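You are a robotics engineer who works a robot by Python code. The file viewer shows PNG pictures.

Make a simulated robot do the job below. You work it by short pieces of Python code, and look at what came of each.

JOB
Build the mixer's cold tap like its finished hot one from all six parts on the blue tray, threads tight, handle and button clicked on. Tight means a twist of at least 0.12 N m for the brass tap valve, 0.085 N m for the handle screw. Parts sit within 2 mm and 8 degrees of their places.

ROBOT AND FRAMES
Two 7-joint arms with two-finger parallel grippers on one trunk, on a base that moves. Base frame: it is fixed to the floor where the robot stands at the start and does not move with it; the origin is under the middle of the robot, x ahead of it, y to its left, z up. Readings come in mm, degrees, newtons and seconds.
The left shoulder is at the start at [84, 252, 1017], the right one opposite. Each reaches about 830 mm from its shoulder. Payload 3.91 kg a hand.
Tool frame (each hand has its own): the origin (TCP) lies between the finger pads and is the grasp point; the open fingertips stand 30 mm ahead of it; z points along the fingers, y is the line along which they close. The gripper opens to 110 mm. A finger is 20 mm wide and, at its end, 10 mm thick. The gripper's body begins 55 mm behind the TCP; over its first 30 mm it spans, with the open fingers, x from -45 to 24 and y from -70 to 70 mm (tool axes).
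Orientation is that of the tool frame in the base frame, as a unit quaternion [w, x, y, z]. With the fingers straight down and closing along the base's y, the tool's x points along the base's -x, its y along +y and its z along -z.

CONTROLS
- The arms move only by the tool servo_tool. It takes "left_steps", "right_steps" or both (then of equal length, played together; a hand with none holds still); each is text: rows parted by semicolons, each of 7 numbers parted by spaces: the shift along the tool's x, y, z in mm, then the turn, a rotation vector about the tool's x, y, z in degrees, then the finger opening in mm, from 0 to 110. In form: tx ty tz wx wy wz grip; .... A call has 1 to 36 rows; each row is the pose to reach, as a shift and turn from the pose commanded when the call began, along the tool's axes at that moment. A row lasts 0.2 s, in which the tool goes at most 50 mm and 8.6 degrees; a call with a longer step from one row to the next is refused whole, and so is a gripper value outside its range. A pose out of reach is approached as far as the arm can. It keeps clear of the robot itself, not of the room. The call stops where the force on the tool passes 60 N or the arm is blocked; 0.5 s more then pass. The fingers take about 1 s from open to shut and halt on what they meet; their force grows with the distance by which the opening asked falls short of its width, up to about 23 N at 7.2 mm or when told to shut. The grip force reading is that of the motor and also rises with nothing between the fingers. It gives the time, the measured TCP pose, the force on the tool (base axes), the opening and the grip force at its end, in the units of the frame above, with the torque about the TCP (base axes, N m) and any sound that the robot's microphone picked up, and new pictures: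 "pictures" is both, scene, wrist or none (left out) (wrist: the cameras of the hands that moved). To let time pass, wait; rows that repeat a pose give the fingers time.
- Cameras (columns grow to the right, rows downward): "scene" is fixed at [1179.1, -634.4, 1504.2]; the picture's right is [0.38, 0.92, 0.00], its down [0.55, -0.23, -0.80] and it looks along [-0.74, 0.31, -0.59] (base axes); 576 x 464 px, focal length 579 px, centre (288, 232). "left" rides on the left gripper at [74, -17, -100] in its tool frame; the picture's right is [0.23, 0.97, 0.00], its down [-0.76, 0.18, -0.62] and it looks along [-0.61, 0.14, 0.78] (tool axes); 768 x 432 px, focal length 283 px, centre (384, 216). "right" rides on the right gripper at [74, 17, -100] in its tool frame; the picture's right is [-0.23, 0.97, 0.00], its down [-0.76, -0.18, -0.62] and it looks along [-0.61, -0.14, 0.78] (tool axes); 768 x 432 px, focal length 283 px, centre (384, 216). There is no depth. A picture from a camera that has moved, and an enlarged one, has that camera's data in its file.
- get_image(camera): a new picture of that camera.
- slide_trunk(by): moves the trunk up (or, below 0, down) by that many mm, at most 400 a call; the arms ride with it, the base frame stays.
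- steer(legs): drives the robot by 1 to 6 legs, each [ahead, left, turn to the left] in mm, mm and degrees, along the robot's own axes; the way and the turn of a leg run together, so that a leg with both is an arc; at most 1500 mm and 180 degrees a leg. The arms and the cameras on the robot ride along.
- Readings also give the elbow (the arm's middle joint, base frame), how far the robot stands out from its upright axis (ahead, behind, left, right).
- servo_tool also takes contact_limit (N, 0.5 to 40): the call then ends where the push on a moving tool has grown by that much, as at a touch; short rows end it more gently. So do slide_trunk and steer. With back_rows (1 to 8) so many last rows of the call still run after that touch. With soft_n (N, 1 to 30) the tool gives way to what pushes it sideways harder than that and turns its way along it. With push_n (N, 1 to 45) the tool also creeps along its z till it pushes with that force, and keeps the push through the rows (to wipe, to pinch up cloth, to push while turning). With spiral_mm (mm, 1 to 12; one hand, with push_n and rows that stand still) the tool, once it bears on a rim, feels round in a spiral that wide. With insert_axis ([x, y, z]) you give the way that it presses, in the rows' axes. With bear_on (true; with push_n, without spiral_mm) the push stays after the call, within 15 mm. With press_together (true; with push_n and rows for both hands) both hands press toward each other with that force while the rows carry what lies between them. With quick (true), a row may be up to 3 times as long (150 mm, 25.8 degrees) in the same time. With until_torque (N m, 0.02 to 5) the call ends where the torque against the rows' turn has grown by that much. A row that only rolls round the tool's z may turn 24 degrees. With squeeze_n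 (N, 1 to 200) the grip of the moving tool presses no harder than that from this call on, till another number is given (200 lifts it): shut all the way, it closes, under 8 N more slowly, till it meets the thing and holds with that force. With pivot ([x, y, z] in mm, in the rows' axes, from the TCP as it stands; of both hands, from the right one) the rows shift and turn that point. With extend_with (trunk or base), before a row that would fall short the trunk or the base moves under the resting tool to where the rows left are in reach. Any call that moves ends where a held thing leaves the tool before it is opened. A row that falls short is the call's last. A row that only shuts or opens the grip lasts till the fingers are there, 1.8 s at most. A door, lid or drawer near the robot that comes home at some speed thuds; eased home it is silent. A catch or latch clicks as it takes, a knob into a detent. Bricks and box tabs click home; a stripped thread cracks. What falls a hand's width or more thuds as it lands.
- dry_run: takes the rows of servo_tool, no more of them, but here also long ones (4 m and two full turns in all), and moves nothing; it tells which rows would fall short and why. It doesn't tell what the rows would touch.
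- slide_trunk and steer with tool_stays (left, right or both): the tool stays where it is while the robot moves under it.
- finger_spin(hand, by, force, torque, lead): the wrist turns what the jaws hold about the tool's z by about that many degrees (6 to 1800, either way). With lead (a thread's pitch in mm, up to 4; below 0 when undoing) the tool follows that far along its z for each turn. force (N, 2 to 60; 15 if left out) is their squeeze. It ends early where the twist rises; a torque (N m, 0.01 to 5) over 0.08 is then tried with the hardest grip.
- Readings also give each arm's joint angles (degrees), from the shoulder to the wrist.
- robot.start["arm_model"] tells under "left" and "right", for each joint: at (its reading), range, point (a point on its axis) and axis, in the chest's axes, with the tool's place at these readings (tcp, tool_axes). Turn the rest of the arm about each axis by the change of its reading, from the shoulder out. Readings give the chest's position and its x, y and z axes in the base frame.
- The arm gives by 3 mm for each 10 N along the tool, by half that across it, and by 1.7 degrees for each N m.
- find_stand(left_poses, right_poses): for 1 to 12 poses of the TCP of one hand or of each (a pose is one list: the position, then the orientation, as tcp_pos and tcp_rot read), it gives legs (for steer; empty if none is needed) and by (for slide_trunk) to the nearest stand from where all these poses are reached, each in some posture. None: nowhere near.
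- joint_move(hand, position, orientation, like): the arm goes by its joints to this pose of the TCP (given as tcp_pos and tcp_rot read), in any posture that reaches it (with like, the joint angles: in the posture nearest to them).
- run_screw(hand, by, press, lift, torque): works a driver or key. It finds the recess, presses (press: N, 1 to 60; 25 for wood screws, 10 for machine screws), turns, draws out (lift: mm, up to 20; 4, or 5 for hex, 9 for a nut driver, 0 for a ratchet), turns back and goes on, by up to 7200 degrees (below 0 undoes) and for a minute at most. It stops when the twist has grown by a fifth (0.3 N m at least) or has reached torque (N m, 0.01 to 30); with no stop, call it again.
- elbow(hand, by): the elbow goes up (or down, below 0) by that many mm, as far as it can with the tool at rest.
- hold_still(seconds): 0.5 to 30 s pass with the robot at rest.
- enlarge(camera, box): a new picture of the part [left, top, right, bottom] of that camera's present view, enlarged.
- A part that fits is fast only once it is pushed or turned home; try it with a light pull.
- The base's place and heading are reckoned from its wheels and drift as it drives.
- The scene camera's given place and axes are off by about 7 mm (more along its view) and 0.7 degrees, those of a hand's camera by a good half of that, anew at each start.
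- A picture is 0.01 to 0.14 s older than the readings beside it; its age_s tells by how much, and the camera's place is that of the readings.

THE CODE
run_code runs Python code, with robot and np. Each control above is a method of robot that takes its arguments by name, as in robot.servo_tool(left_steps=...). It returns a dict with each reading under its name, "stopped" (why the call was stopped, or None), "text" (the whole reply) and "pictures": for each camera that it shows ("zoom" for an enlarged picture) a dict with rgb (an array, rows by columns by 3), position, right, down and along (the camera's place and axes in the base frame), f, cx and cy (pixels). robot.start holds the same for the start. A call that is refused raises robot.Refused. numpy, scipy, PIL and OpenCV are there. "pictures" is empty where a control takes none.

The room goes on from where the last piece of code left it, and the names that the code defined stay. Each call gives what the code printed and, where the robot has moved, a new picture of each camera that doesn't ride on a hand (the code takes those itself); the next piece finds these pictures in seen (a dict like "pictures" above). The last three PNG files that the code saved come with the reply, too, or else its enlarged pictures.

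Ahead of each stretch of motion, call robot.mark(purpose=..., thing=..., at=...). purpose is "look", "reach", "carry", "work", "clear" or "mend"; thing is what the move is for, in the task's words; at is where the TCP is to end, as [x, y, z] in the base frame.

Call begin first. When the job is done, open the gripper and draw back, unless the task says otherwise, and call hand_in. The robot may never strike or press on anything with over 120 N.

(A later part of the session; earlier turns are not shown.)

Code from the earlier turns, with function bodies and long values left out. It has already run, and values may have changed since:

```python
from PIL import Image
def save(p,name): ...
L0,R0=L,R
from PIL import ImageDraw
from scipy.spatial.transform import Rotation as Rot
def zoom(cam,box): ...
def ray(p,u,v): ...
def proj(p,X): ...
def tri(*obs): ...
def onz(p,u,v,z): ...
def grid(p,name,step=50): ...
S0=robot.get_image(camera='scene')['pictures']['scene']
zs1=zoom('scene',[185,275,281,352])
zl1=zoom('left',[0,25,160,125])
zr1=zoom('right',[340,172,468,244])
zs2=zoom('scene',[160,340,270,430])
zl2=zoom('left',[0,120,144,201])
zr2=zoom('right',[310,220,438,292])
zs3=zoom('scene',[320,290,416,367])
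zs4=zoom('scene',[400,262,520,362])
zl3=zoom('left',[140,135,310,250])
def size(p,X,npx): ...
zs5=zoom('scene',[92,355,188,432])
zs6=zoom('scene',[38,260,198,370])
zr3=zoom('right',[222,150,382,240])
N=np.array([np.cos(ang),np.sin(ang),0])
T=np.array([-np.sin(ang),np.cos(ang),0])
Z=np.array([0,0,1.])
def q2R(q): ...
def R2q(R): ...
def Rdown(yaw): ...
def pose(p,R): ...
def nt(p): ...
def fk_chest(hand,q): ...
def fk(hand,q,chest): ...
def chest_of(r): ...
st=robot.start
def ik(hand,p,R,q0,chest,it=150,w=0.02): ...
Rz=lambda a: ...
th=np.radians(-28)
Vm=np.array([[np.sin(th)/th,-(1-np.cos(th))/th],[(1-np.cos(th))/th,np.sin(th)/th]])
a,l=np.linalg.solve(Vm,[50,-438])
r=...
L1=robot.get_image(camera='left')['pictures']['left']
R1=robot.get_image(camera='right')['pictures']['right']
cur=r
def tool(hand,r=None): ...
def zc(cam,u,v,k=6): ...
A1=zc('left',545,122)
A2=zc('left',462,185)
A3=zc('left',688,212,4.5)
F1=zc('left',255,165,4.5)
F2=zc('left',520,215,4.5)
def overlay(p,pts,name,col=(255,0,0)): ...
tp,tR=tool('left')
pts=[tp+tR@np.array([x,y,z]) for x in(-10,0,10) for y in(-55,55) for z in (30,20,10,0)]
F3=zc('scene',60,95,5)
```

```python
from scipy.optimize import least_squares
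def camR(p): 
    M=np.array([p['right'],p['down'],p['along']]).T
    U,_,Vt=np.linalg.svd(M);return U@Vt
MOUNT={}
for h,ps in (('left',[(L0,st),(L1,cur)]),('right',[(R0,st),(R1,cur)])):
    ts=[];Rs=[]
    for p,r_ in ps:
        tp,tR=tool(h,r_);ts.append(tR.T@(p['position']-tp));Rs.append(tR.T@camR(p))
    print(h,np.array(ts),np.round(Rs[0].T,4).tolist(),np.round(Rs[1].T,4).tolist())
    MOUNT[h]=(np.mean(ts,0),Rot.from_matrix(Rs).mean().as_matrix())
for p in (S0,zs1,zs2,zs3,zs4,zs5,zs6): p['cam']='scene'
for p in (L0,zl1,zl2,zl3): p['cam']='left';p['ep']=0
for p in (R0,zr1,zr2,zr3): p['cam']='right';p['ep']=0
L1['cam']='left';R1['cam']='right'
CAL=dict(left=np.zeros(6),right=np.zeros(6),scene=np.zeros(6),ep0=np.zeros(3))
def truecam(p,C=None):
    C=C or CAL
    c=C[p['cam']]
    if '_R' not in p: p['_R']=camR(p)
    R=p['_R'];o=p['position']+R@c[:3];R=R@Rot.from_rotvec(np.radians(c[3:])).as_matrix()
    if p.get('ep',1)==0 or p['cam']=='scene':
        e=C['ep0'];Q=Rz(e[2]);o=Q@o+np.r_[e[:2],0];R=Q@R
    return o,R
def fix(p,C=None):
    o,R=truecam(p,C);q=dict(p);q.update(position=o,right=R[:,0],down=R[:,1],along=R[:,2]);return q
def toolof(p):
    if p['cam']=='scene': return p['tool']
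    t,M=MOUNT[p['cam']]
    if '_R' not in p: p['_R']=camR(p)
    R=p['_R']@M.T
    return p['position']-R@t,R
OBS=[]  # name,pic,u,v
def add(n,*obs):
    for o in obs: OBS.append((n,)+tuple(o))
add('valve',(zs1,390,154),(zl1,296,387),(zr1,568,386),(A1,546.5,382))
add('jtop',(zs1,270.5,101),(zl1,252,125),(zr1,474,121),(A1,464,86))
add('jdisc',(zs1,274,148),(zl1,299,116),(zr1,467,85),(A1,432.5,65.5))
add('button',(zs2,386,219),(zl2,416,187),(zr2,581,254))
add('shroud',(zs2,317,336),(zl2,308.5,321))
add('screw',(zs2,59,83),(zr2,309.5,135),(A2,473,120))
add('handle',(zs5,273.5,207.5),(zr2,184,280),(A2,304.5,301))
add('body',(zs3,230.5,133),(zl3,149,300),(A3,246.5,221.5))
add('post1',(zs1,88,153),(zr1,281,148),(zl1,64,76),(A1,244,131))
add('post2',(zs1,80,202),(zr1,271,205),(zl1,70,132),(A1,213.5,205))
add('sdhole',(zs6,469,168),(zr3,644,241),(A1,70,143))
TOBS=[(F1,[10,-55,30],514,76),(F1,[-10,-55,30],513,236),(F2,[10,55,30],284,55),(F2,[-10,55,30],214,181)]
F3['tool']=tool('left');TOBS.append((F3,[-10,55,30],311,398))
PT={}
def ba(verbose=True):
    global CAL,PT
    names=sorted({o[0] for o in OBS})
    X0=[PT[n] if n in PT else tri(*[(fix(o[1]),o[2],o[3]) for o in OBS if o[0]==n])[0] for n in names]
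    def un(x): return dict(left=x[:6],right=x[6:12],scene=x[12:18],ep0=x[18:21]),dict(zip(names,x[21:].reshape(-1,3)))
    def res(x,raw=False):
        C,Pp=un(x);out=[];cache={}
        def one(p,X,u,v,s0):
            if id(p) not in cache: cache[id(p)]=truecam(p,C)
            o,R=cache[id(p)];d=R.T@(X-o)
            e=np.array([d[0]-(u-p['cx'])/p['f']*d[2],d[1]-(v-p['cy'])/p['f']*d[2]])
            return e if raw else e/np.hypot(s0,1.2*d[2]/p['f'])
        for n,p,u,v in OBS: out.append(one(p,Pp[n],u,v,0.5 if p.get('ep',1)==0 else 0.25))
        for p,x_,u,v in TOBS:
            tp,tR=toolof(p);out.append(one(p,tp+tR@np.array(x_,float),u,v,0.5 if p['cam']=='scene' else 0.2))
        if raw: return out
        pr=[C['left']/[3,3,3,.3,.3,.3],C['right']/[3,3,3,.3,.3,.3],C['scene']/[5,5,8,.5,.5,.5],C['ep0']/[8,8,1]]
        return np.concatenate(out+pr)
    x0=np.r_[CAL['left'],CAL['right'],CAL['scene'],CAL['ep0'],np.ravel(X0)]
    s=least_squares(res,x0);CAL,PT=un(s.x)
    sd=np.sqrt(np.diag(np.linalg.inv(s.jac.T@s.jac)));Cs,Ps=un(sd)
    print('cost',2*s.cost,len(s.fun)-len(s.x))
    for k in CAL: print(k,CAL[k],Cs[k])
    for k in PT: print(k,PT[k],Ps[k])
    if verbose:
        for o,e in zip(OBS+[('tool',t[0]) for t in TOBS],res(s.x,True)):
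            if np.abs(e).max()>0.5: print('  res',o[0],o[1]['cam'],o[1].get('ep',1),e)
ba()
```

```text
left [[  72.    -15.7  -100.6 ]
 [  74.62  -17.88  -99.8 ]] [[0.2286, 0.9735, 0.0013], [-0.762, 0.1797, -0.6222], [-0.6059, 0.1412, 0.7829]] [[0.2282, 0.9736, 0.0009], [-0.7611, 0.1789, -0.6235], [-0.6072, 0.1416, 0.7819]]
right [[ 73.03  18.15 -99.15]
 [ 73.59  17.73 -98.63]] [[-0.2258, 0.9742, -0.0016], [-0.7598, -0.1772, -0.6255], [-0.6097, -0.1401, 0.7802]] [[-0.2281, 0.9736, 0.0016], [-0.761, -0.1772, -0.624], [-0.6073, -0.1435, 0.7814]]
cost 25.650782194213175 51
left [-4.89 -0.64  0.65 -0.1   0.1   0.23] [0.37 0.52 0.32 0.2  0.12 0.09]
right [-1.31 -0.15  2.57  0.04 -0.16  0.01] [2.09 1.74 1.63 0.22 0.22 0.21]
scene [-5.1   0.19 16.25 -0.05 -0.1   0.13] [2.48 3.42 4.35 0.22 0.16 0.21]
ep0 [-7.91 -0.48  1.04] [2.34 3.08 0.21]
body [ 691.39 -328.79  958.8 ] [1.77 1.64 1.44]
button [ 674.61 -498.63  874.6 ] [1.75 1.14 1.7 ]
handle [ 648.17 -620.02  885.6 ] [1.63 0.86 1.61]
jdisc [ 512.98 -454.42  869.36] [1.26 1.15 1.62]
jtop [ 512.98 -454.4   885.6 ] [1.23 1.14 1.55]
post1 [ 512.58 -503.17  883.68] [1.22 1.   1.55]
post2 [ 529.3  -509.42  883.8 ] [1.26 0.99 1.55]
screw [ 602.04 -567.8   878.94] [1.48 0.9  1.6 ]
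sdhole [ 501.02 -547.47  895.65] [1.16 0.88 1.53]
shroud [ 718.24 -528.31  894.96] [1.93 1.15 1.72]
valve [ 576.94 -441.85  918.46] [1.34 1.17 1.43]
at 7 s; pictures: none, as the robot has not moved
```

```python
from scipy.spatial.transform import Slerp
def mount(sign):
    a=np.radians(13.2)*sign;e=np.radians(38.55)
    rad=np.array([np.cos(a),np.sin(a),0]);al=-rad*np.sin(e)+Z*np.cos(e);ri=np.array([-np.sin(a),np.cos(a),0])
    return rad*76-Z*100,np.array([ri,np.cross(al,ri),al]).T
MOUNT=dict(left=mount(-1),right=mount(1))
def snap(h):
    p=robot.get_image(camera=h)['pictures'][h];p['cam']=h;return p
CMD={h:toolof(snap(h)) for h in ('left','right')}
GR=dict(left=110.,right=110.)
LOG=[]
def rv(R): return np.degrees(Rot.from_matrix(R).as_rotvec())
def path(h,wps,grip=None,v=40.,w=7.,blend=25.,n=None,gspan=(0,0.8)):
    # wps: list of (p,R); returns list of (p,R,g), eased, corners rounded
    p0,R0_=CMD[h];Ps=[p0]+[np.array(x[0],float) for x in wps];Rs=[R0_]+[x[1] for x in wps]
    L=[max(np.linalg.norm(Ps[i+1]-Ps[i])/v,np.linalg.norm(rv(Rs[i].T@Rs[i+1]))/w,1e-3) for i in range(len(wps))]
    S=np.r_[0,np.cumsum(L)];sl=Slerp(S,Rot.from_matrix(Rs));Pa=np.array(Ps)
    lin=lambda s:np.array([np.interp(s,S,Pa[:,k]) for k in range(3)])
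    def at(s):
        for i in range(1,len(S)-1):
            b=min(blend/v,L[i-1]/2,L[i]/2)
            if abs(s-S[i])<b:
                u=(s-S[i]+b)/(2*b);return (1-u)**2*lin(S[i]-b)+2*u*(1-u)*Pa[i]+u*u*lin(S[i]+b)
        return lin(s)
    def prof(n): 
        k=np.arange(n);return np.minimum(1,np.minimum(k+0.8,n-k-0.4)/2.5)
    if n is None:
        n=1
        while prof(n).sum()<S[-1]: n+=1
    ss=np.minimum(np.cumsum(prof(n))/prof(n).sum()*S[-1],S[-1])
    g0=GR[h];g1=g0 if grip is None else grip
    return [(at(s),sl(s).as_matrix(),g0+(g1-g0)*np.clip(((i+1)/n-gspan[0])/(gspan[1]-gspan[0]),0,1)) for i,s in enumerate(ss)]
def rows(h,seq):
    p0,R0_=CMD[h]
    return '; '.join(' '.join('%.3f'%x for x in np.r_[R0_.T@(p-p0),rv(R0_.T@R),g]) for p,R,g in seq)
def report(h):
    p=snap(h);cp_,cR_=toolof(p);tp,tR=tool(h);f=fk(h,cur[h+'_joint angles'],chest_of(cur))
    LOG.append((h,CMD[h],(cp_,cR_),(tp,tR)))
    print(h,'t',cur['time'],'stop:',cur['stopped'],'| cmd',CMD[h][0],'cam',cp_,'read',tp,'fk',f[0],'drot',rv(cR_@CMD[h][1].T))
    print('   F',cur[h+'_contact_force'],'Tq',cur[h+'_ft_torque'],'w',cur[h+'_width'],'gf',cur[h+'_grip_force'],'q',cur[h+'_joint angles'],'trunk',cur['trunk travel left (down, up)'])
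    for k in cur:
        if k not in st: print('   >>',k,':',cur[k])
    return p
def play(left=None,right=None,**kw):
    global cur
    a={}
    if left: a['left_steps']=rows('left',left)
    if right: a['right_steps']=rows('right',right)
    cur=robot.servo_tool(**a,**kw)
    for h,s in (('left',left),('right',right)):
        if s:
            CMD[h]=(s[-1][0],s[-1][1]);GR[h]=s[-1][2]
            if cur['stopped'] or 'push_n' in kw or 'soft_n' in kw: CMD[h]=toolof(snap(h))
            report(h)
    return cur
def look(cam,X,k=6):
    p=fix(snap(cam));u,v=proj(p,X);q=zc(cam,u,v,k)
    if cam=='scene': q['tool']=toolof(snap('left'))
    return q
YAW=-22;RD=Rdown(YAW)
Jt=PT['jtop'];hov=Jt+[0,0,30+22]
robot.mark(purpose='reach',thing='jumper washer',at=(Jt+[0,0,24]).tolist())
seq=path('left',[(hov+[0,0,60],RD),(hov,RD)],grip=24)
print(robot.dry_run(left_steps=rows('left',seq))['text'])
play(left=seq)
L2=snap('left');grid(L2,'a.png')
B1=look('left',Jt+[0,0,5],4);grid(B1,'b.png')
B2=look('scene',Jt+[0,0,15],6);grid(B2,'c.png')
```

```text
every row is in reach
left t 9.4 stop: None | cmd [ 512.98 -454.4   937.6 ] cam [ 512.93 -455.38  938.29] read [ 513.2 -455.8  939. ] fk [ 512.63 -456.01  937.66] drot [-0.16  0.11 -0.36]
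   F [-0.2, 0.5, 0.0] Tq [-0.01, 0.03, 0.0] w 23.7 gf 0.1 q [131.5, 47.7, -102.0, 123.8, -84.2, 83.1, -101.0] trunk [-377.0, 137.0]
   >> left joints allow a turn about the tool's z of : [70.0, -270.0]
at 9 s; pictures: scene, a.png, b.png, c.png
```

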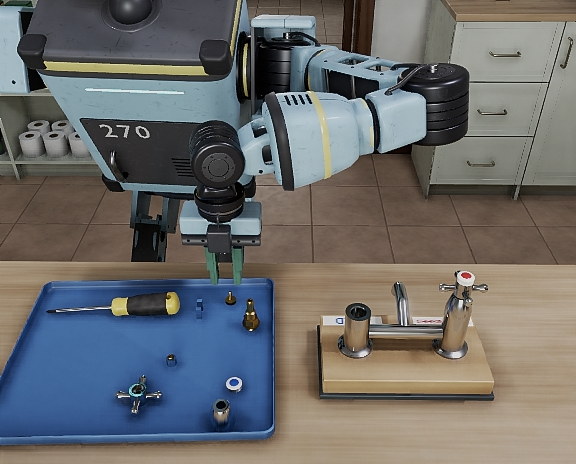

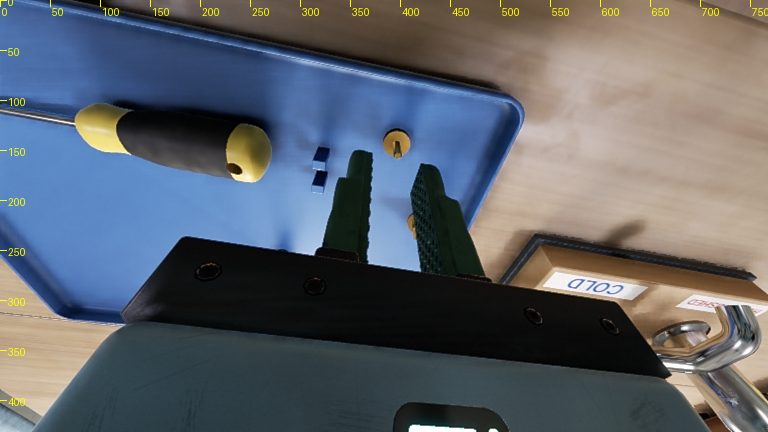

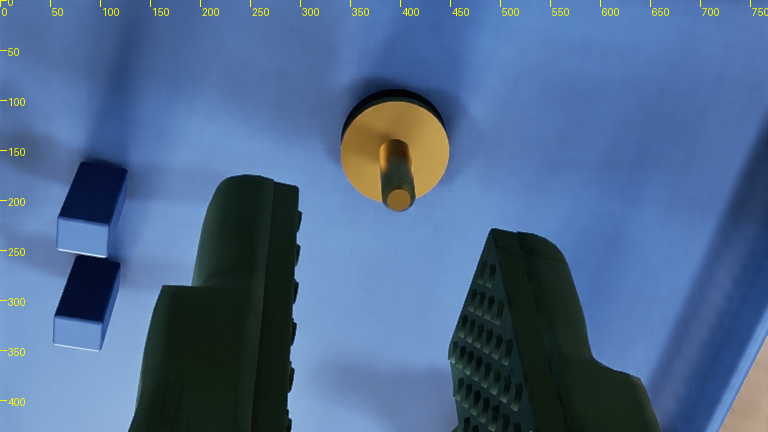

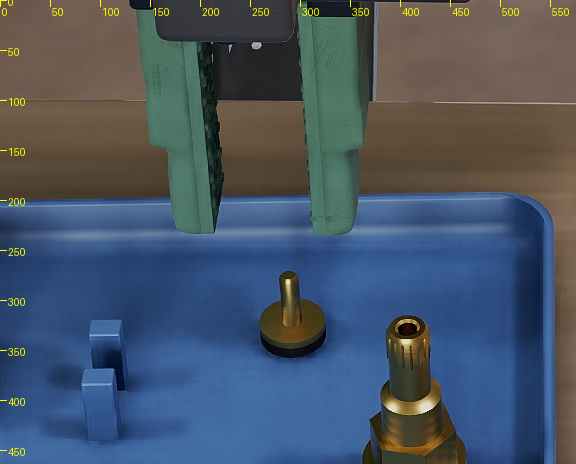

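```python
STA={}  # key -> dict(hand,prior pose,est delta)
def skey(p): return (p['cam'],)+tuple(np.round(p['position'],1))
def station(h,p=None,r_=None):
    p=p or snap(h);k=skey(p)
    if k not in STA:
        a,Ra=toolof(p);b,Rb=tool(h,r_)
        STA[k]=dict(h=h,p=(a+b)/2,R=Rot.from_matrix([Ra,Rb]).mean().as_matrix(),d=np.zeros(6),ep=p.get('ep',1))
    return k
station('left',L0,st);station('right',R0,st);F3['sta']=station('left',L1,r);station('right',R1,r);B2['sta']=station('left')
def spose(k,C=None,D=None):
    C=C or CAL;s=STA[k];d=s['d'] if D is None or k not in D else D[k]
    p=s['p']+d[:3];R=Rot.from_rotvec(np.radians(d[3:])).as_matrix()@s['R']
    if s['ep']==0: e=C['ep0'];Q=Rz(e[2]);p=Q@p+np.r_[e[:2],0];R=Q@R
    return p,R
def truecam(p,C=None,D=None):
    C=C or CAL;c=C[p['cam']]
    if p['cam']=='scene':
        if '_R' not in p: p['_R']=camR(p)
        e=C['ep0'];Q=Rz(e[2]);o=Q@p['position']+np.r_[e[:2],0];R=Q@p['_R']
    else:
        if skey(p) not in STA: station(p['cam'],p)
        tp,tR=spose(skey(p),C,D);t,M=MOUNT[p['cam']];o=tp+tR@t;R=tR@M
    return o+R@c[:3],R@Rot.from_rotvec(np.radians(c[3:])).as_matrix()
def look(cam,X,k=6,h='left'):
    p=fix(snap(cam));u,v=proj(p,X);q=zc(cam,u,v,k)
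    q['sta']=station(h if cam=='scene' else cam)
    return q
def ba(show=()):
    global CAL,PT
    names=sorted({o[0] for o in OBS})
    ks=sorted({skey(o[1]) for o in OBS if o[1]['cam']!='scene'}|{t[0].get('sta') or skey(t[0]) for t in TOBS})
    X0=[PT[n] if n in PT else tri(*[(fix(o[1]),o[2],o[3]) for o in OBS if o[0]==n])[0] for n in names]
    m=21+3*len(names)
    def un(x): return dict(left=x[:6],right=x[6:12],scene=x[12:18],ep0=x[18:21]),dict(zip(names,x[21:m].reshape(-1,3))),dict(zip(ks,x[m:].reshape(-1,6)))
    def res(x,raw=False):
        C,Pp,D=un(x);out=[];cache={};c2={}
        def one(p,X,u,v,s0):
            k=p.setdefault('_k',skey(p)) if '_k' not in p else p['_k']
            if k not in cache: cache[k]=truecam(p,C,D)
            o,R=cache[k];d=R.T@(X-o)
            e=np.array([d[0]-(u-p['cx'])/p['f']*d[2],d[1]-(v-p['cy'])/p['f']*d[2]])
            return e if raw else e/np.hypot(s0,1.0*d[2]/p['f'])
        for n,p,u,v in OBS: out.append(one(p,Pp[n],u,v,0.1))
        for p,x_,u,v in TOBS:
            k=p.get('sta') or skey(p)
            if k not in c2: c2[k]=spose(k,C,D)
            tp,tR=c2[k];out.append(one(p,tp+tR@np.array(x_,float),u,v,0.2))
        if raw: return out
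        pr=[C['left']/[3,3,3,.3,.3,.3],C['right']/[3,3,3,.3,.3,.3],C['scene']/[5,5,12,.5,.5,.5],C['ep0']/[8,8,1]]+[D[k]/[.5,.5,.5,.12,.12,.12] for k in ks]
        return np.concatenate(out+pr)
    x0=np.r_[CAL['left'],CAL['right'],CAL['scene'],CAL['ep0'],np.ravel(X0),np.ravel([STA[k]['d'] for k in ks])]
    s=least_squares(res,x0,max_nfev=6);CAL,PT_,D=un(s.x);PT.update(PT_)
    for k in ks: STA[k]['d']=D[k]
    sd=np.sqrt(np.diag(np.linalg.inv(s.jac.T@s.jac)));Cs,Ps,_=un(sd)
    print('cost',round(2*s.cost,1),len(s.fun)-len(s.x))
    for k in CAL: print(k,CAL[k],Cs[k])
    for k in (show or names): print(k,PT[k],Ps[k])
    for o,e in zip(OBS+[('tool',t[0]) for t in TOBS],res(s.x,True)):
        if np.abs(e).max()>0.5: print('  res',o[0],o[1]['cam'],o[1].get('ep',1),e)
def here(h='left'): return spose(station(h))
def intool(X,h='left'):
    p,R=here(h);return R.T@(np.array(X)-p)
add('jtop',(B1,399,200));add('jdisc',(B1,395,152.5));add('post1',(B1,83,237));add('post2',(B1,77,333))
TOBS+=[(B1,[10,-11.9,30],299,186),(B1,[10,11.9,30],491,227),(B1,[-10,11.9,30],447,357),(B2,[-10,-11.9,30],214,234),(B2,[-10,11.9,30],313,235)]
ba()
print(here()[0],rv(here()[1]@RD.T),intool(PT['jtop']),intool(PT['jdisc']))
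print(tri((fix(B1),399,200),(fix(zs1),270.5,101)))
print('disc',size(fix(B1),PT['jdisc'],108),'stem',size(fix(B1),PT['jtop'],33))
print('jumper bottom',[(z,proj(fix(zs1),np.r_[PT['jdisc'][:2],z]+N*8.7)) for z in (861,862,863,864)])
```

```text
cost 75.2 69
left [-4.82 -0.08  0.97 -0.08  0.15  0.21] [0.33 0.41 0.28 0.15 0.11 0.09]
right [-0.64  0.1   3.5  -0.03 -0.07  0.01] [1.71 1.54 1.36 0.2  0.19 0.19]
scene [-6.66  0.75 14.64  0.03  0.   -0.02] [2.37 2.86 2.26 0.18 0.14 0.16]
ep0 [-6.62  1.24  1.03] [2.25 2.08 0.2 ]
body [ 692.55 -326.88  959.22] [0.82 0.82 0.77]
button [ 675.95 -496.84  874.56] [0.75 0.69 0.74]
handle [ 649.62 -618.37  885.35] [0.79 0.63 0.72]
jdisc [ 514.22 -452.68  869.67] [0.55 0.5  0.57]
jtop [ 514.28 -452.66  885.92] [0.53 0.49 0.55]
post1 [ 513.85 -501.39  883.79] [0.54 0.47 0.54]
post2 [ 530.54 -507.62  883.85] [0.55 0.48 0.55]
screw [ 603.42 -566.04  878.85] [0.68 0.55 0.65]
sdhole [ 502.29 -545.78  895.68] [0.57 0.49 0.62]
shroud [ 719.68 -526.57  894.86] [0.88 0.79 0.83]
valve [ 578.21 -440.1   918.7 ] [0.57 0.53 0.57]
  res tool left 1 [-0.3   0.54]
  res tool left 1 [0.63 0.06]
  res tool left 1 [-0.5 -0.6]
  res tool scene 1 [ 0.75 -0.09]
  res tool scene 1 [-0.51 -0.01]
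[ 512.88 -456.19  938.97] [-0.23  0.14 -0.31] [ 0.01  4.04 53.04] [ 0.04  4.07 69.29]
(array([ 514.26, -452.73,  886.08]), [0.03770043232153815, 0.037700432321570214])
disc 17.113427064779042 stem 4.859480803959355
jumper bottom [(861, array([272.75, 194.76])), (862, array([272.52, 191.98])), (863, array([272.3 , 189.18])), (864, array([272.07, 186.39]))]
at 9 s; pictures: none, as the robot has not moved
```

```python
TOBS=[(p,[x[0]*0.98,x[1]+0.6*np.sign(x[1]),x[2]],u,v) for p,x,u,v in TOBS]
ba(['jtop','body','valve'])
def sync(h='left'): CMD[h]=here(h)
def hold(h,g,n=1): return [(CMD[h][0],CMD[h][1],g)]*n
sync();print(CMD['left'][0],intool(PT['jtop']))
tgt=PT['jtop']+[0,0,24.5]
seq=path('left',[(tgt+[0,0,12],RD),(tgt,RD)],grip=14,v=12,blend=6)
play(left=seq)
C1=look('left',PT['jtop'],6);grid(C1,'a.png')
C2=look('scene',PT['jtop'],6);grid(C2,'b.png')
print(intool(PT['jtop']),proj(fix(C1),PT['jtop']),proj(fix(C1),PT['jdisc']))
```

```text
cost 38.6 69
left [-4.8   0.29 -0.34 -0.04  0.15  0.19] [0.33 0.42 0.28 0.15 0.11 0.09]
right [-1.73  0.16  2.54 -0.03 -0.09 -0.03] [1.71 1.55 1.36 0.2  0.19 0.19]
scene [-6.83  0.95 12.95  0.03 -0.05 -0.01] [2.37 2.86 2.26 0.18 0.14 0.16]
ep0 [-6.26  3.01  1.  ] [2.25 2.07 0.2 ]
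jtop [ 514.19 -452.28  885.76] [0.53 0.49 0.55]
body [ 693.   -326.28  959.24] [0.82 0.82 0.77]
valve [ 578.32 -439.71  918.63] [0.57 0.53 0.57]
  res tool left 1 [-0.01 -0.8 ]
[ 512.9  -455.89  938.69] [ 0.13  4.04 52.91]
left t 10.6 stop: None | cmd [ 514.19 -452.28  910.26] cam [ 514.6  -450.69  908.73] read [ 514.  -450.6  909.3] fk [ 514.83 -451.8   908.71] drot [0.15 0.03 0.21]
   F [-0.2, -0.7, -0.6] Tq [0.0, 0.0, -0.01] w 13.7 gf 0.0 q [128.2, 48.2, -103.7, 123.9, -88.4, 81.1, -100.4] trunk [-377.0, 137.0]
   >> left joints allow a turn about the tool's z of : [70.0, -270.0]
[-0.55 -1.61 23.25] [385.56 218.46] [381.54 124.81]
at 11 s; pictures: scene, a.png, b.png
```

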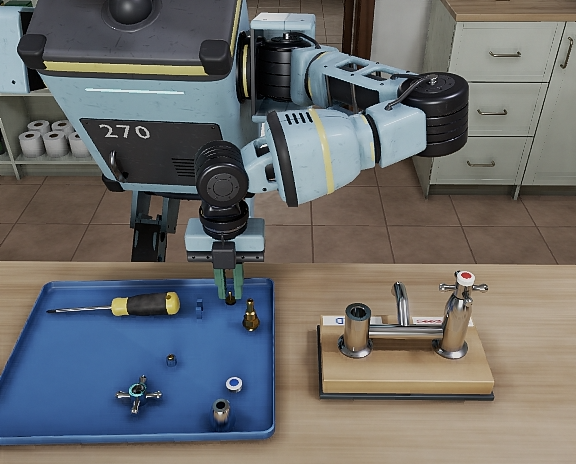

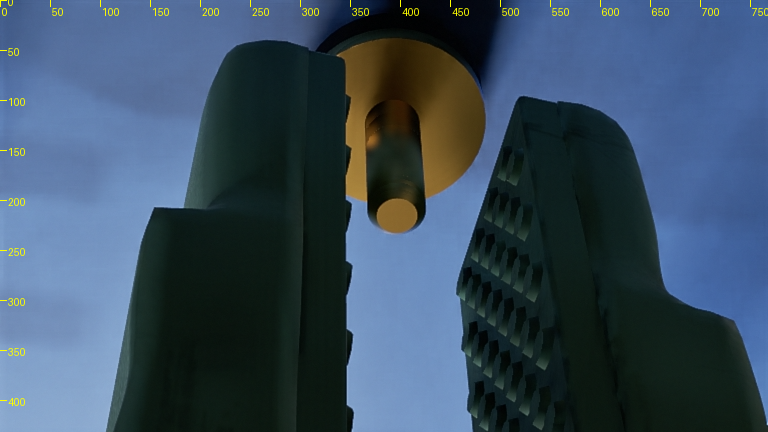

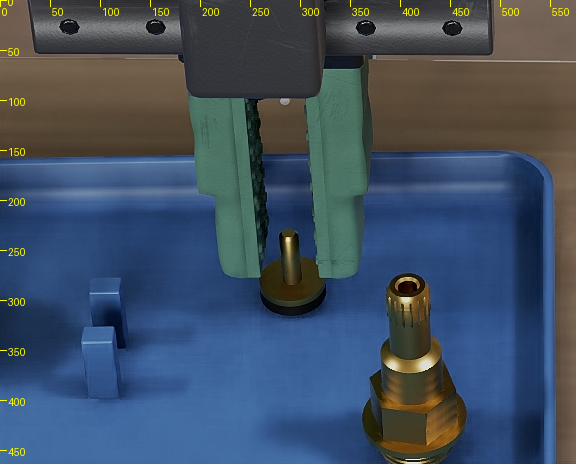

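```python
add('jtop',(C1,397,215));add('jdisc',(C1,393,123.5))
g=13.7/2+0.6
TOBS+=[(C1,[9.8,-g,30],345,57),(C1,[9.8,g,30],519,95),(C1,[-9.8,g,30],455,290),(C2,[-9.8,-g,30],260,278),(C2,[-9.8,g,30],319,278)]
ba(['jtop','body','valve']);print(here()[0],intool(PT['jtop']))
if abs(intool(PT['jtop'])[1])<1.2:
    play(left=hold('left',0),squeeze_n=15)
    D1=look('left',PT['jtop'],6);grid(D1,'a.png')
    if 1<cur['left_width']<7:
        Bd=PT['body'];p0=CMD['left'][0]
        robot.mark(purpose='carry',thing='jumper washer',at=(Bd+[0,0,32]).tolist())
        hov=Bd+[0,0,30+15+14]
        seq=path('left',[(np.r_[p0[:2],985],RD),(hov+[-90,-60,32],RD),(hov+[0,0,25],RD),(hov,RD)],blend=40)
        play(left=seq)
        D2=look('left',Bd+[0,0,14],4);grid(D2,'b.png')
        D3=look('scene',Bd+[0,0,14],6);grid(D3,'c.png')
```

```text
cost 52.9 83
left [-4.93  0.34 -0.21  0.01  0.19  0.19] [0.31 0.39 0.28 0.15 0.11 0.09]
right [-1.65  0.2   2.6  -0.01 -0.07 -0.04] [1.69 1.54 1.35 0.2  0.19 0.19]
scene [-7.01  1.04 12.77  0.04 -0.03 -0.07] [2.35 2.81 2.1  0.18 0.14 0.16]
ep0 [-6.13  3.46  0.98] [2.23 2.01 0.2 ]
jtop [ 514.06 -451.82  885.66] [0.39 0.36 0.41]
body [ 692.83 -325.78  959.24] [0.7  0.72 0.67]
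valve [ 578.22 -439.24  918.55] [0.44 0.42 0.45]
  res tool left 1 [-0.   -0.74]
  res tool left 1 [ 0.07 -0.62]
[ 514.29 -451.17  909.03] [-0.07 -0.72 23.36]
left t 11.6 stop: None | cmd [ 514.19 -452.28  910.26] cam [ 514.51 -450.59  908.74] read [ 513.9 -450.5  909.3] fk [ 515.15 -451.87  908.71] drot [0.15 0.02 0.21]
   F [0.3, 0.5, -0.8] Tq [0.05, -0.01, 0.03] w 3.9 gf 23.0 q [128.2, 48.2, -103.7, 123.9, -88.5, 81.1, -100.4] trunk [-377.0, 137.0]
   >> left_mean force : [-0.03, 0.09, 0.09]
   >> right_mean force : [0.02, 0.14, 0.11]
   >> left joints allow a turn about the tool's z of : [70.0, -270.0]
left t 14.2 stop: None | cmd [ 692.83 -325.78 1018.24] cam [ 693.98 -325.25 1019.99] read [ 692.9 -325.6 1019.2] fk [ 692.81 -325.49 1019.61] drot [ 0.12 -0.01  0.27]
   F [0.9, 0.0, 0.3] Tq [-0.01, 0.0, -0.01] w 3.9 gf 14.3 q [137.7, 60.6, -99.4, 93.5, -80.4, 96.7, -142.6] trunk [-377.0, 137.0]
   >> left joints allow a turn about the tool's z of : [30.0, -310.0]
at 14 s; pictures: scene, a.png, b.png, c.png
```

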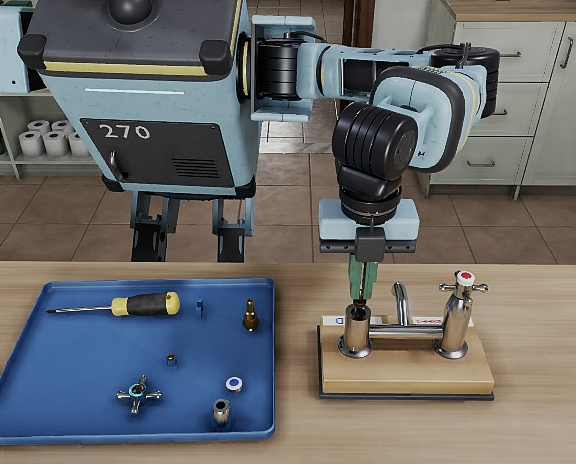

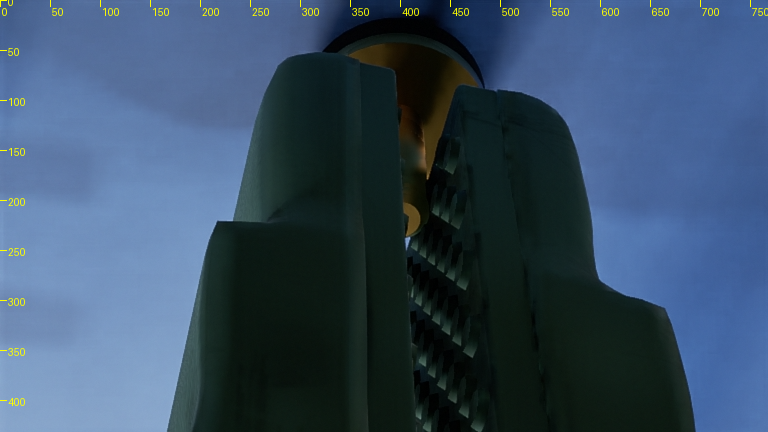

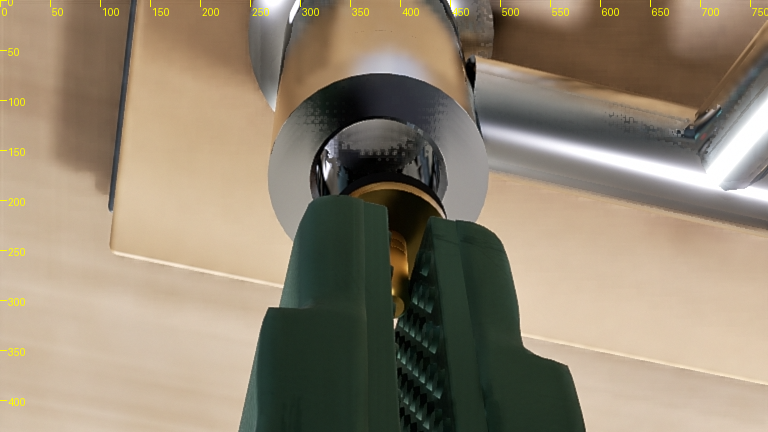

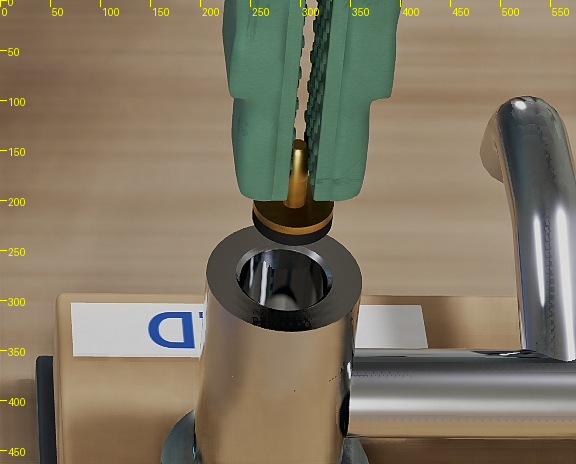

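```python
from scipy.ndimage import map_coordinates,gaussian_filter
def circ(c,r,a=None):
    a=np.radians(np.arange(0,360,6) if a is None else a)
    return np.array(c)+r*(np.outer(np.cos(a),N)+np.outer(np.sin(a),T))
def edges(p,c,r,angs,win=0.9):
    q=fix(p);im=gaussian_filter(p['rgb'].astype(float),(1,1,0));out=[]
    rr=np.linspace(r-win,r+win,41)
    for a in angs:
        X=np.array(c)+np.outer(rr,np.cos(np.radians(a))*N+np.sin(np.radians(a))*T);uv=proj(q,X)
        if uv.min()<1 or uv[:,0].max()>im.shape[1]-2 or uv[:,1].max()>im.shape[0]-2: continue
        v=np.stack([map_coordinates(im[...,k],[uv[:,1]-.5,uv[:,0]-.5],order=1) for k in range(3)],1)
        g=np.linalg.norm(v[4:]-v[:-4],axis=1);i=g.argmax()+2
        if 2<i<38: out.append(uv[i])
    return np.array(out)
def fitc(p,c,r,angs,win=1.2,fixr=False):
    c=np.array(c,float);q=fix(p)
    for w in (win,win,0.7,0.5):
        E=edges(p,c,r,angs,w);X=np.array([onz(q,u,v,c[2]) for u,v in E])[:,:2]
        s=least_squares(lambda x:np.r_[np.linalg.norm(X-x[:2],axis=1)-(r if fixr else x[2]),(x[2]-r)*0.01],[c[0],c[1],r],loss='cauchy',f_scale=0.12)
        c[:2]=s.x[:2];r=s.x[2]
    return c,r,proj(q,c),float(np.median(np.abs(s.fun))),len(X)
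def show(p,name,*sets,gamma=0.8):
    im=Image.fromarray((255*(p['rgb']/255.)**gamma).astype(np.uint8));d=ImageDraw.Draw(im);q=fix(p)
    for S,col in zip(sets,[(255,0,0),(0,255,0),(0,255,255),(255,0,255),(255,255,0)]*3):
        for u,v in proj(q,np.atleast_2d(S)): d.rectangle([u-1,v-1,u,v],fill=col)
    q['rgb']=np.array(im);grid(q,name)
f1=fitc(D2,onz(fix(D2),378,181,Bd[2]),17,range(75,285,5));print(f1)
f2=fitc(D3,Bd,17,range(-130,130,5));print(f2)
f3=fitc(zs3,Bd,17,range(0,360,5));print(f3)
f4=fitc(A3,Bd,17,range(0,360,5));print(f4)
print('bore',fitc(D2,f1[0],10.6,range(100,260,5),0.6),fitc(zs3,f3[0],10.6,range(0,360,5),0.6))
OBS=[o for o in OBS if not(o[0]=='body' and (o[1] is zs3 or o[1] is A3))]
add('body',(D2,*f1[2]),(zs3,*f3[2]),(A3,*f4[2]))
g=3.9/2+0.6
TOBS+=[(D2,[9.8,-g,30],387.5,206),(D2,[9.8,g,30],428,217),(D3,[-9.8,-g,30],286,201),(D3,[-9.8,g,30],308,201)]
add('jheld',(D2,393.5,306.5),(D3,300.5,144))
ba(['body','jheld','valve']);Bd=PT['body'];print(here()[0],rv(here()[1]@RD.T),intool(PT['jheld']),intool(Bd))
tp,tR=here();dc=PT['jheld']+tR@[0,0,16.2]
show(D2,'a.png',circ(Bd,17),circ(dc,8.5),circ(dc-[0,0,4.5],8.5),circ(Bd-[0,0,15],9.5))
show(D3,'b.png',circ(Bd,17),circ(dc,8.5),circ(dc-[0,0,4.5],8.5),circ(Bd-[0,0,15],9.5))
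```

```text
(array([ 694.13, -326.27,  959.24]), np.float64(16.925638968840598), array([378.25, 181.88]), 0.028179571393085467, 42)
(array([ 692.65, -325.61,  959.24]), np.float64(16.991330154883492), array([284.14, 276.29]), 0.045523558181187695, 52)
(array([ 692.67, -325.61,  959.24]), np.float64(16.995745747171267), array([230.17, 132.34]), 0.04585190498513114, 71)
(array([ 693.74, -325.59,  959.24]), np.float64(16.991586796089013), array([246.28, 223.02]), 0.1363198954181204, 67)
bore (array([ 694.25, -325.9 ,  959.24]), np.float64(10.193872397383943), array([380.73, 182.26]), 0.057842544063468004, 31) (array([ 692.69, -325.61,  959.24]), np.float64(10.585529771889382), array([230.21, 132.43]), 0.07948348429596486, 70)
cost 66.3 94
left [-4.74  0.39 -0.25  0.02  0.13  0.21] [0.28 0.36 0.27 0.14 0.1  0.08]
right [-1.95  0.11  2.44 -0.01 -0.11  0.  ] [1.64 1.53 1.34 0.19 0.19 0.18]
scene [-6.67  2.97 11.6   0.15 -0.06  0.05] [2.26 2.1  1.72 0.14 0.13 0.13]
ep0 [-5.78  3.88  0.98] [1.88 1.89 0.18]
body [ 693.8  -326.09  959.05] [0.43 0.43 0.44]
jheld [ 693.09 -324.82  996.87] [0.45 0.44 0.48]
valve [ 578.63 -439.35  918.3 ] [0.36 0.32 0.37]
  res body left 0 [0.03 0.64]
  res tool left 1 [-0.03 -0.76]
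  res tool left 1 [ 0.04 -0.64]
  res tool scene 1 [0.59 0.  ]
[ 692.99 -325.38 1019.65] [0.08 0.01 0.22] [ 0.1   0.53 22.78] [-1.06 -0.43 60.59]
at 14 s; pictures: a.png, b.png
```

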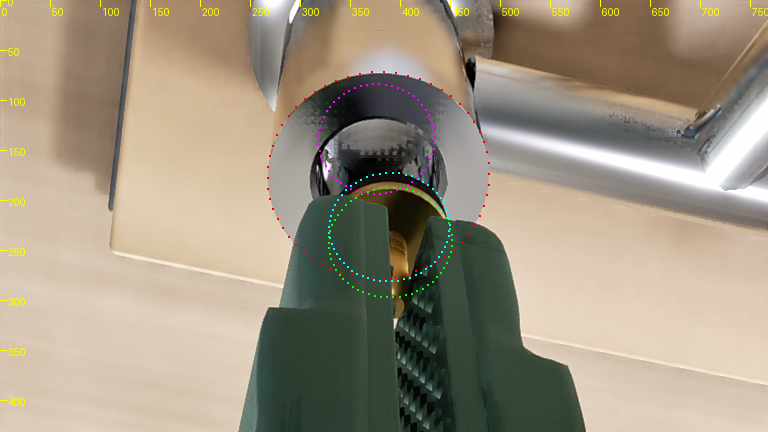

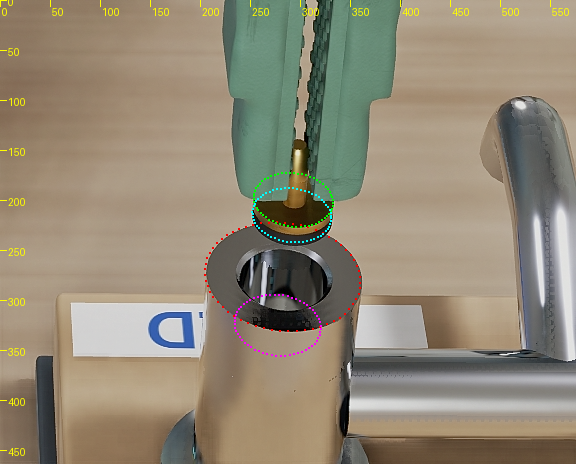

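```python
sync();tp,tR=CMD['left']
off=np.array([0,0.4,0])
tgt=Bd-RD@off+[0,0,31.5]
seq=path('left',[(tgt+[0,0,20],RD),(tgt,RD)],v=5,blend=3)
play(left=seq,contact_limit=3)
E1=look('left',Bd,5);grid(E1,'a.png')
E2=look('scene',Bd,6);grid(E2,'b.png')
print(intool(Bd))
```

```text
left t 16.0 stop: stopped in row 6 (left hand): the force on the tool changed by as much as was asked; the commanded pose now lies on the row's line, as far along as the tool got | cmd [ 694.04 -324.27 1003.46] cam [ 694.04 -324.27 1003.46] read [ 693.4 -324.  1002.8] fk [ 693.04 -324.74 1003.04] drot [0. 0. 0.]
   F [0.9, 1.0, 0.2] Tq [-0.03, -0.01, 0.01] w 3.9 gf 14.1 q [135.8, 61.2, -99.5, 94.3, -81.5, 94.9, -142.5] trunk [-377.0, 137.0]
   >> left joints allow a turn about the tool's z of : [30.0, -310.0]
   >> stopped in row 6 (left hand) : the force on the tool changed by as much as was asked; the commanded pose now lies on the row's line, as far along as the tool got
[-0.78 -1.79 44.08]
at 16 s; pictures: scene, a.png, b.png
```

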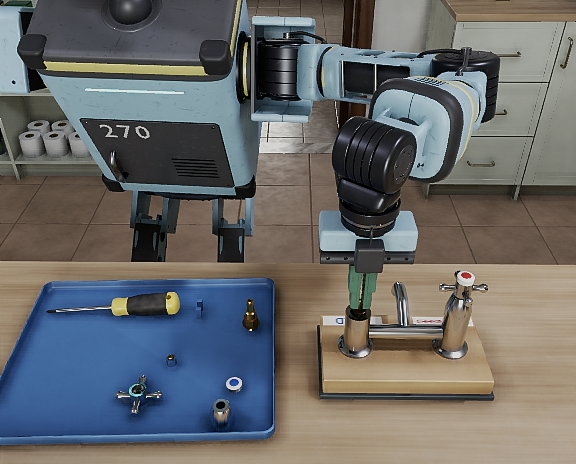

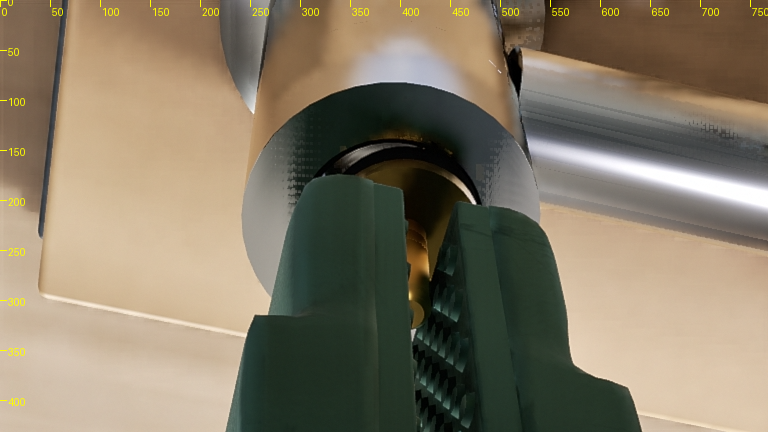

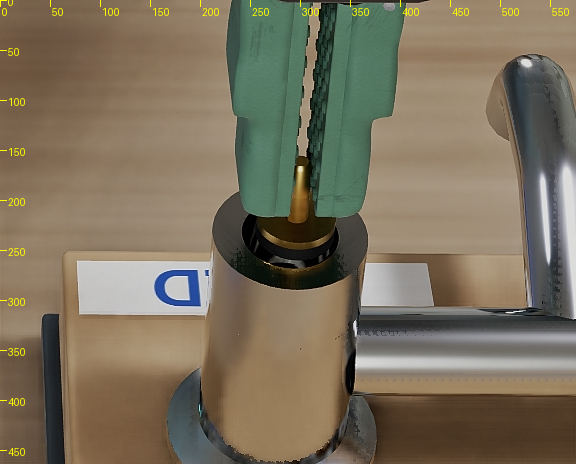

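```python
def rel_body(p,angs=range(75,285,5),r=17,c=None):
    c=Bd if c is None else c
    f=fitc(p,c,r,angs,1.8,fixr=True);return f,intool(f[0])
f,o=rel_body(E1);print(f,o)
add('body',(E1,*f[2]));TOBS+=[(E2,[-9.8,-g,30],288,217.5),(E2,[-9.8,g,30],309,217.5)]
tp,tR=CMD['left']
d=tR@np.r_[(o-off)[:2],0];print(d)
seq=path('left',[(tp+d+[0,0,0.7],tR),(tp+d+[0,0,-12.3],tR)],v=3,blend=0.5)
play(left=seq,contact_limit=3)
E1=look('left',Bd,5);grid(E1,'a.png')
E2=look('scene',Bd,6);grid(E2,'b.png')
print(rel_body(E1))
```

```text
(array([ 694.81, -325.53,  959.05]), np.float64(17.0), array([390.73, 225.07]), 0.043132410425764434, 37) [-1.51 -0.9  44.08]
[ 0.93 -1.76  0.  ]
left t 17.7 stop: None | cmd [ 694.97 -326.03  991.16] cam [ 694.83 -323.92  989.73] read [ 693.7 -325.9  990.3] fk [ 694.74 -326.1   990.17] drot [ 0.08  0.17 -0.14]
   F [-0.1, -0.8, 1.2] Tq [0.01, 0.01, 0.03] w 3.9 gf 14.4 q [134.3, 61.1, -99.7, 94.2, -82.2, 93.5, -142.6] trunk [-377.0, 137.0]
   >> left joints allow a turn about the tool's z of : [30.0, -310.0]
((array([ 693.49, -325.  ,  959.05]), np.float64(17.0), array([392.34, 212.83]), 0.03061759265630215, 40), array([ 0.61, -0.4 , 30.96]))
at 18 s; pictures: scene, a.png, b.png
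```

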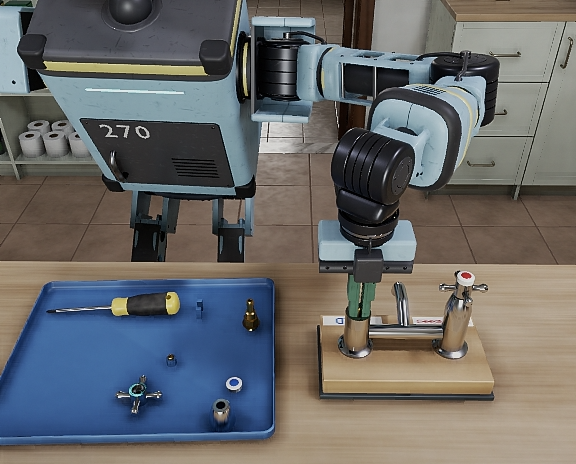

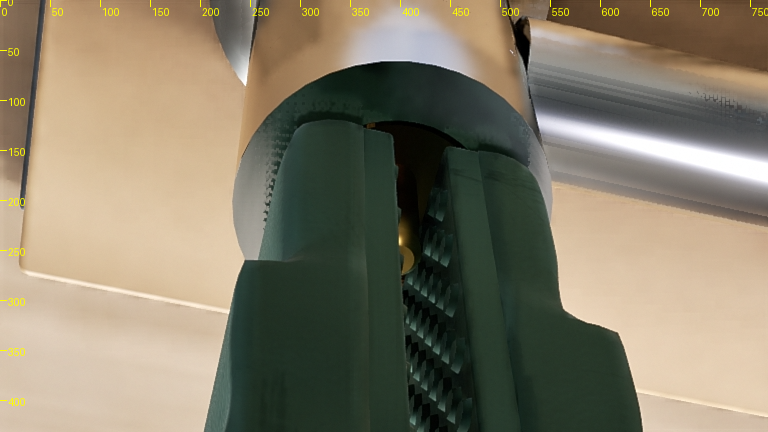

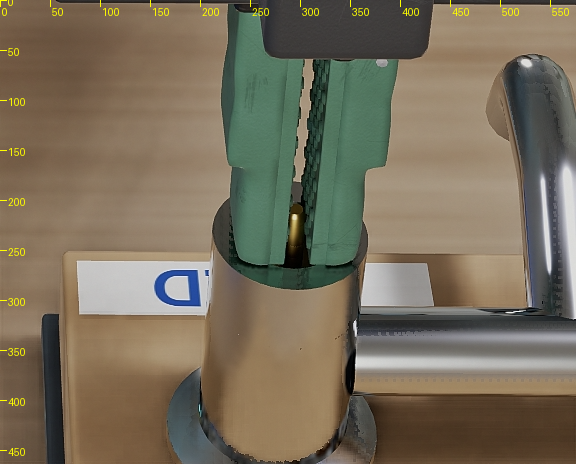

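```python
Vt=PT['valve'];v2=Vt[:2]
def onaxis(p,u,v,c2):
    o,d=ray(fix(p),u,v);t=((c2-o[:2])@d[:2])/(d[:2]@d[:2]);return (o+t*d)[2]
def oncyl(p,u,v,c2,r):
    o,d=ray(fix(p),u,v);a=d[:2]@d[:2];b=2*(o[:2]-c2)@d[:2];c=(o[:2]-c2)@(o[:2]-c2)-r*r
    X=o+d*(-b-np.sqrt(max(b*b-4*a*c,0)))/(2*a);e=X[:2]-c2
    return round(X[2],1),round(np.degrees(np.arctan2(e[1],e[0])),1)
for r_ in (11,11.5):
    print(r_,[oncyl(zs1,*uv,v2,r_) for uv in [(364,277),(408,281),(365,307),(408,312),(439,260)]],[oncyl(A1,*uv,v2,r_) for uv in [(444,313),(487,285),(426,296),(467,270),(437,351)]])
print('flange top',oncyl(zs1,396,321,v2,13),'flange bot',oncyl(zs1,396,327,v2,13),'thread bot',oncyl(zs1,396,340,v2,9),'neck top',oncyl(zs1,394,241,v2,7.5))
def hexa(c,z,r,a0): 
    V_=np.array([[c[0]+r*np.cos(np.radians(a0+60*k)),c[1]+r*np.sin(np.radians(a0+60*k)),z] for k in range(7)])
    return np.vstack([np.linspace(V_[k],V_[k+1],8) for k in range(6)])
a0=oncyl(zs1,408,281,v2,11.3)[1]
for p,nm in((zs1,'a.png'),(A1,'b.png'),(zr1,'c.png')):
    show(p,nm,hexa(v2,886.5,11.3,a0),hexa(v2,875.5,11.3,a0),circ(np.r_[v2,875.5],13),circ(np.r_[v2,865],9))
```

```text
11 [(np.float64(885.2), np.float64(-62.4)), (np.float64(885.8), np.float64(-1.8)), (np.float64(874.6), np.float64(-64.1)), (np.float64(875.3), np.float64(-3.9)), (np.float64(884.3), np.float64(60.2))] [(np.float64(885.1), np.float64(-122.0)), (np.float64(884.7), np.float64(177.4)), (np.float64(874.9), np.float64(-123.5)), (np.float64(874.8), np.float64(178.6)), (np.float64(886.1), np.float64(-67.7))]
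11.5 [(np.float64(885.9), np.float64(-59.8)), (np.float64(886.3), np.float64(-2.4)), (np.float64(875.3), np.float64(-61.3)), (np.float64(875.8), np.float64(-4.4)), (np.float64(886.0), np.float64(51.8))] [(np.float64(885.8), np.float64(-122.7)), (np.float64(885.7), np.float64(-179.9)), (np.float64(875.5), np.float64(-124.1)), (np.float64(875.8), np.float64(-178.8)), (np.float64(887.7), np.float64(-73.9))]
flange top (np.float64(874.7), np.float64(-19.4)) flange bot (np.float64(872.6), np.float64(-19.7)) thread bot (np.float64(863.9), np.float64(-22.5)) neck top (np.float64(896.6), np.float64(-17.2))
at 18 s; pictures: a.png, b.png, c.png
```

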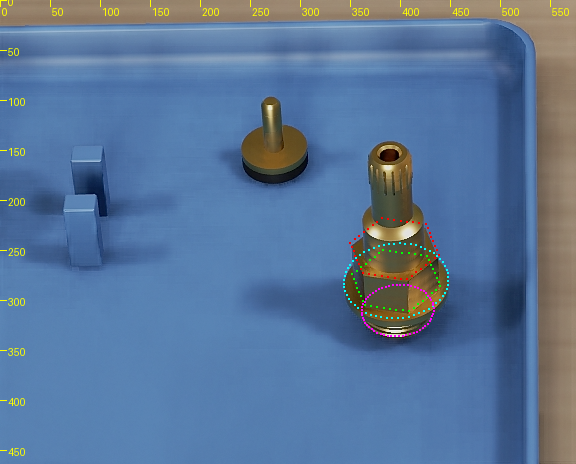

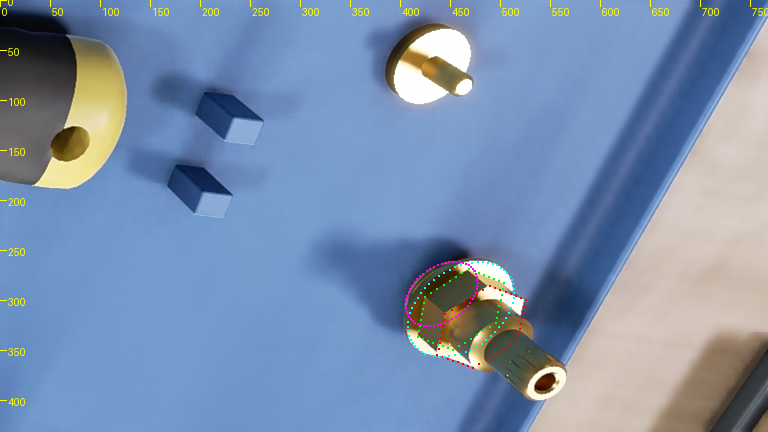

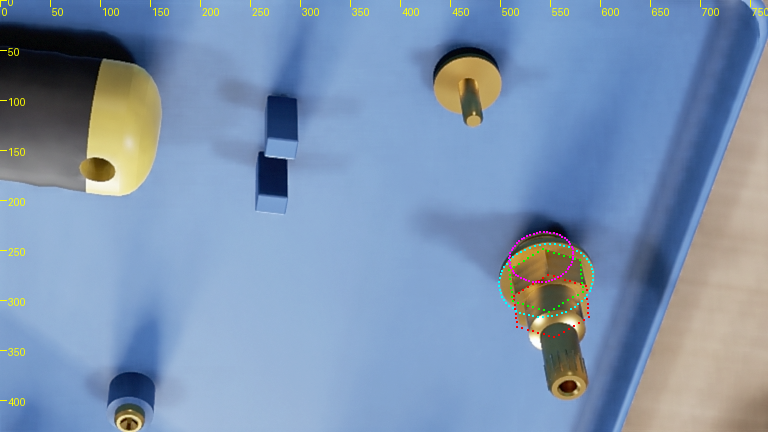

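```python
def sync(h='left',a=1.):
    p,R=here(h);p0,R0_=CMD[h]
    CMD[h]=(p0+a*(p-p0),Rot.from_rotvec(np.radians(rv(R@R0_.T))*a).as_matrix()@R0_)
sync(a=0.5);tp,tR=CMD['left']
robot.mark(purpose='clear',thing='jumper washer',at=(tp+[0,0,30]).tolist())
play(left=hold('left',14))
Vt=PT['valve'];RV=Rdown(-2.5);gv=np.r_[Vt[:2],908.]
robot.mark(purpose='reach',thing='brass tap valve',at=gv.tolist())
seq=path('left',[(tp+[0,0,35],tR),(gv+[0,0,95],RV),(gv+[0,0,18],RV)],grip=34,gspan=(0.2,0.7),v=32,blend=25)
play(left=seq)
G1=look('left',Vt-[0,0,22],3.5);grid(G1,'a.png')
G2=look('scene',Vt-[0,0,20],6);grid(G2,'b.png')
G3=look('scene',Bd,6);show(G3,'c.png',[Bd+[0,0,z] for z in (-10,-5,0,5)])
print(intool(Vt))
```

```text
left t 18.6 stop: None | cmd [ 694.62 -325.47  990.59] cam [ 693.85 -325.    991.86] read [ 694.  -324.2  990.1] fk [ 695.28 -325.    990.75] drot [ 0.07  0.14 -0.05]
   F [0.6, -0.2, -0.3] Tq [0.04, -0.02, 0.0] w 13.9 gf 0.1 q [134.4, 61.2, -99.7, 94.2, -82.3, 93.6, -142.7] trunk [-377.0, 137.0]
   >> left_mean force : [-0.39, 0.02, 0.26]
   >> right_mean force : [-0.04, 0.06, 0.14]
   >> left joints allow a turn about the tool's z of : [30.0, -310.0]
left t 21.3 stop: None | cmd [ 578.63 -439.35  926.  ] cam [ 578.6  -440.38  926.67] read [ 578.  -440.9  926.7] fk [ 577.32 -439.3   926.25] drot [-0.06 -0.14 -0.3 ]
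   F [-0.2, -0.1, -0.1] Tq [0.01, 0.0, -0.04] w 34.1 gf 0.1 q [130.6, 50.4, -103.5, 113.8, -85.2, 82.9, -94.0] trunk [-377.0, 137.0]
   >> left joints allow a turn about the tool's z of : [70.0, -260.0]
[-0.24  1.31  8.38]
at 21 s; pictures: scene, a.png, b.png, c.png
```

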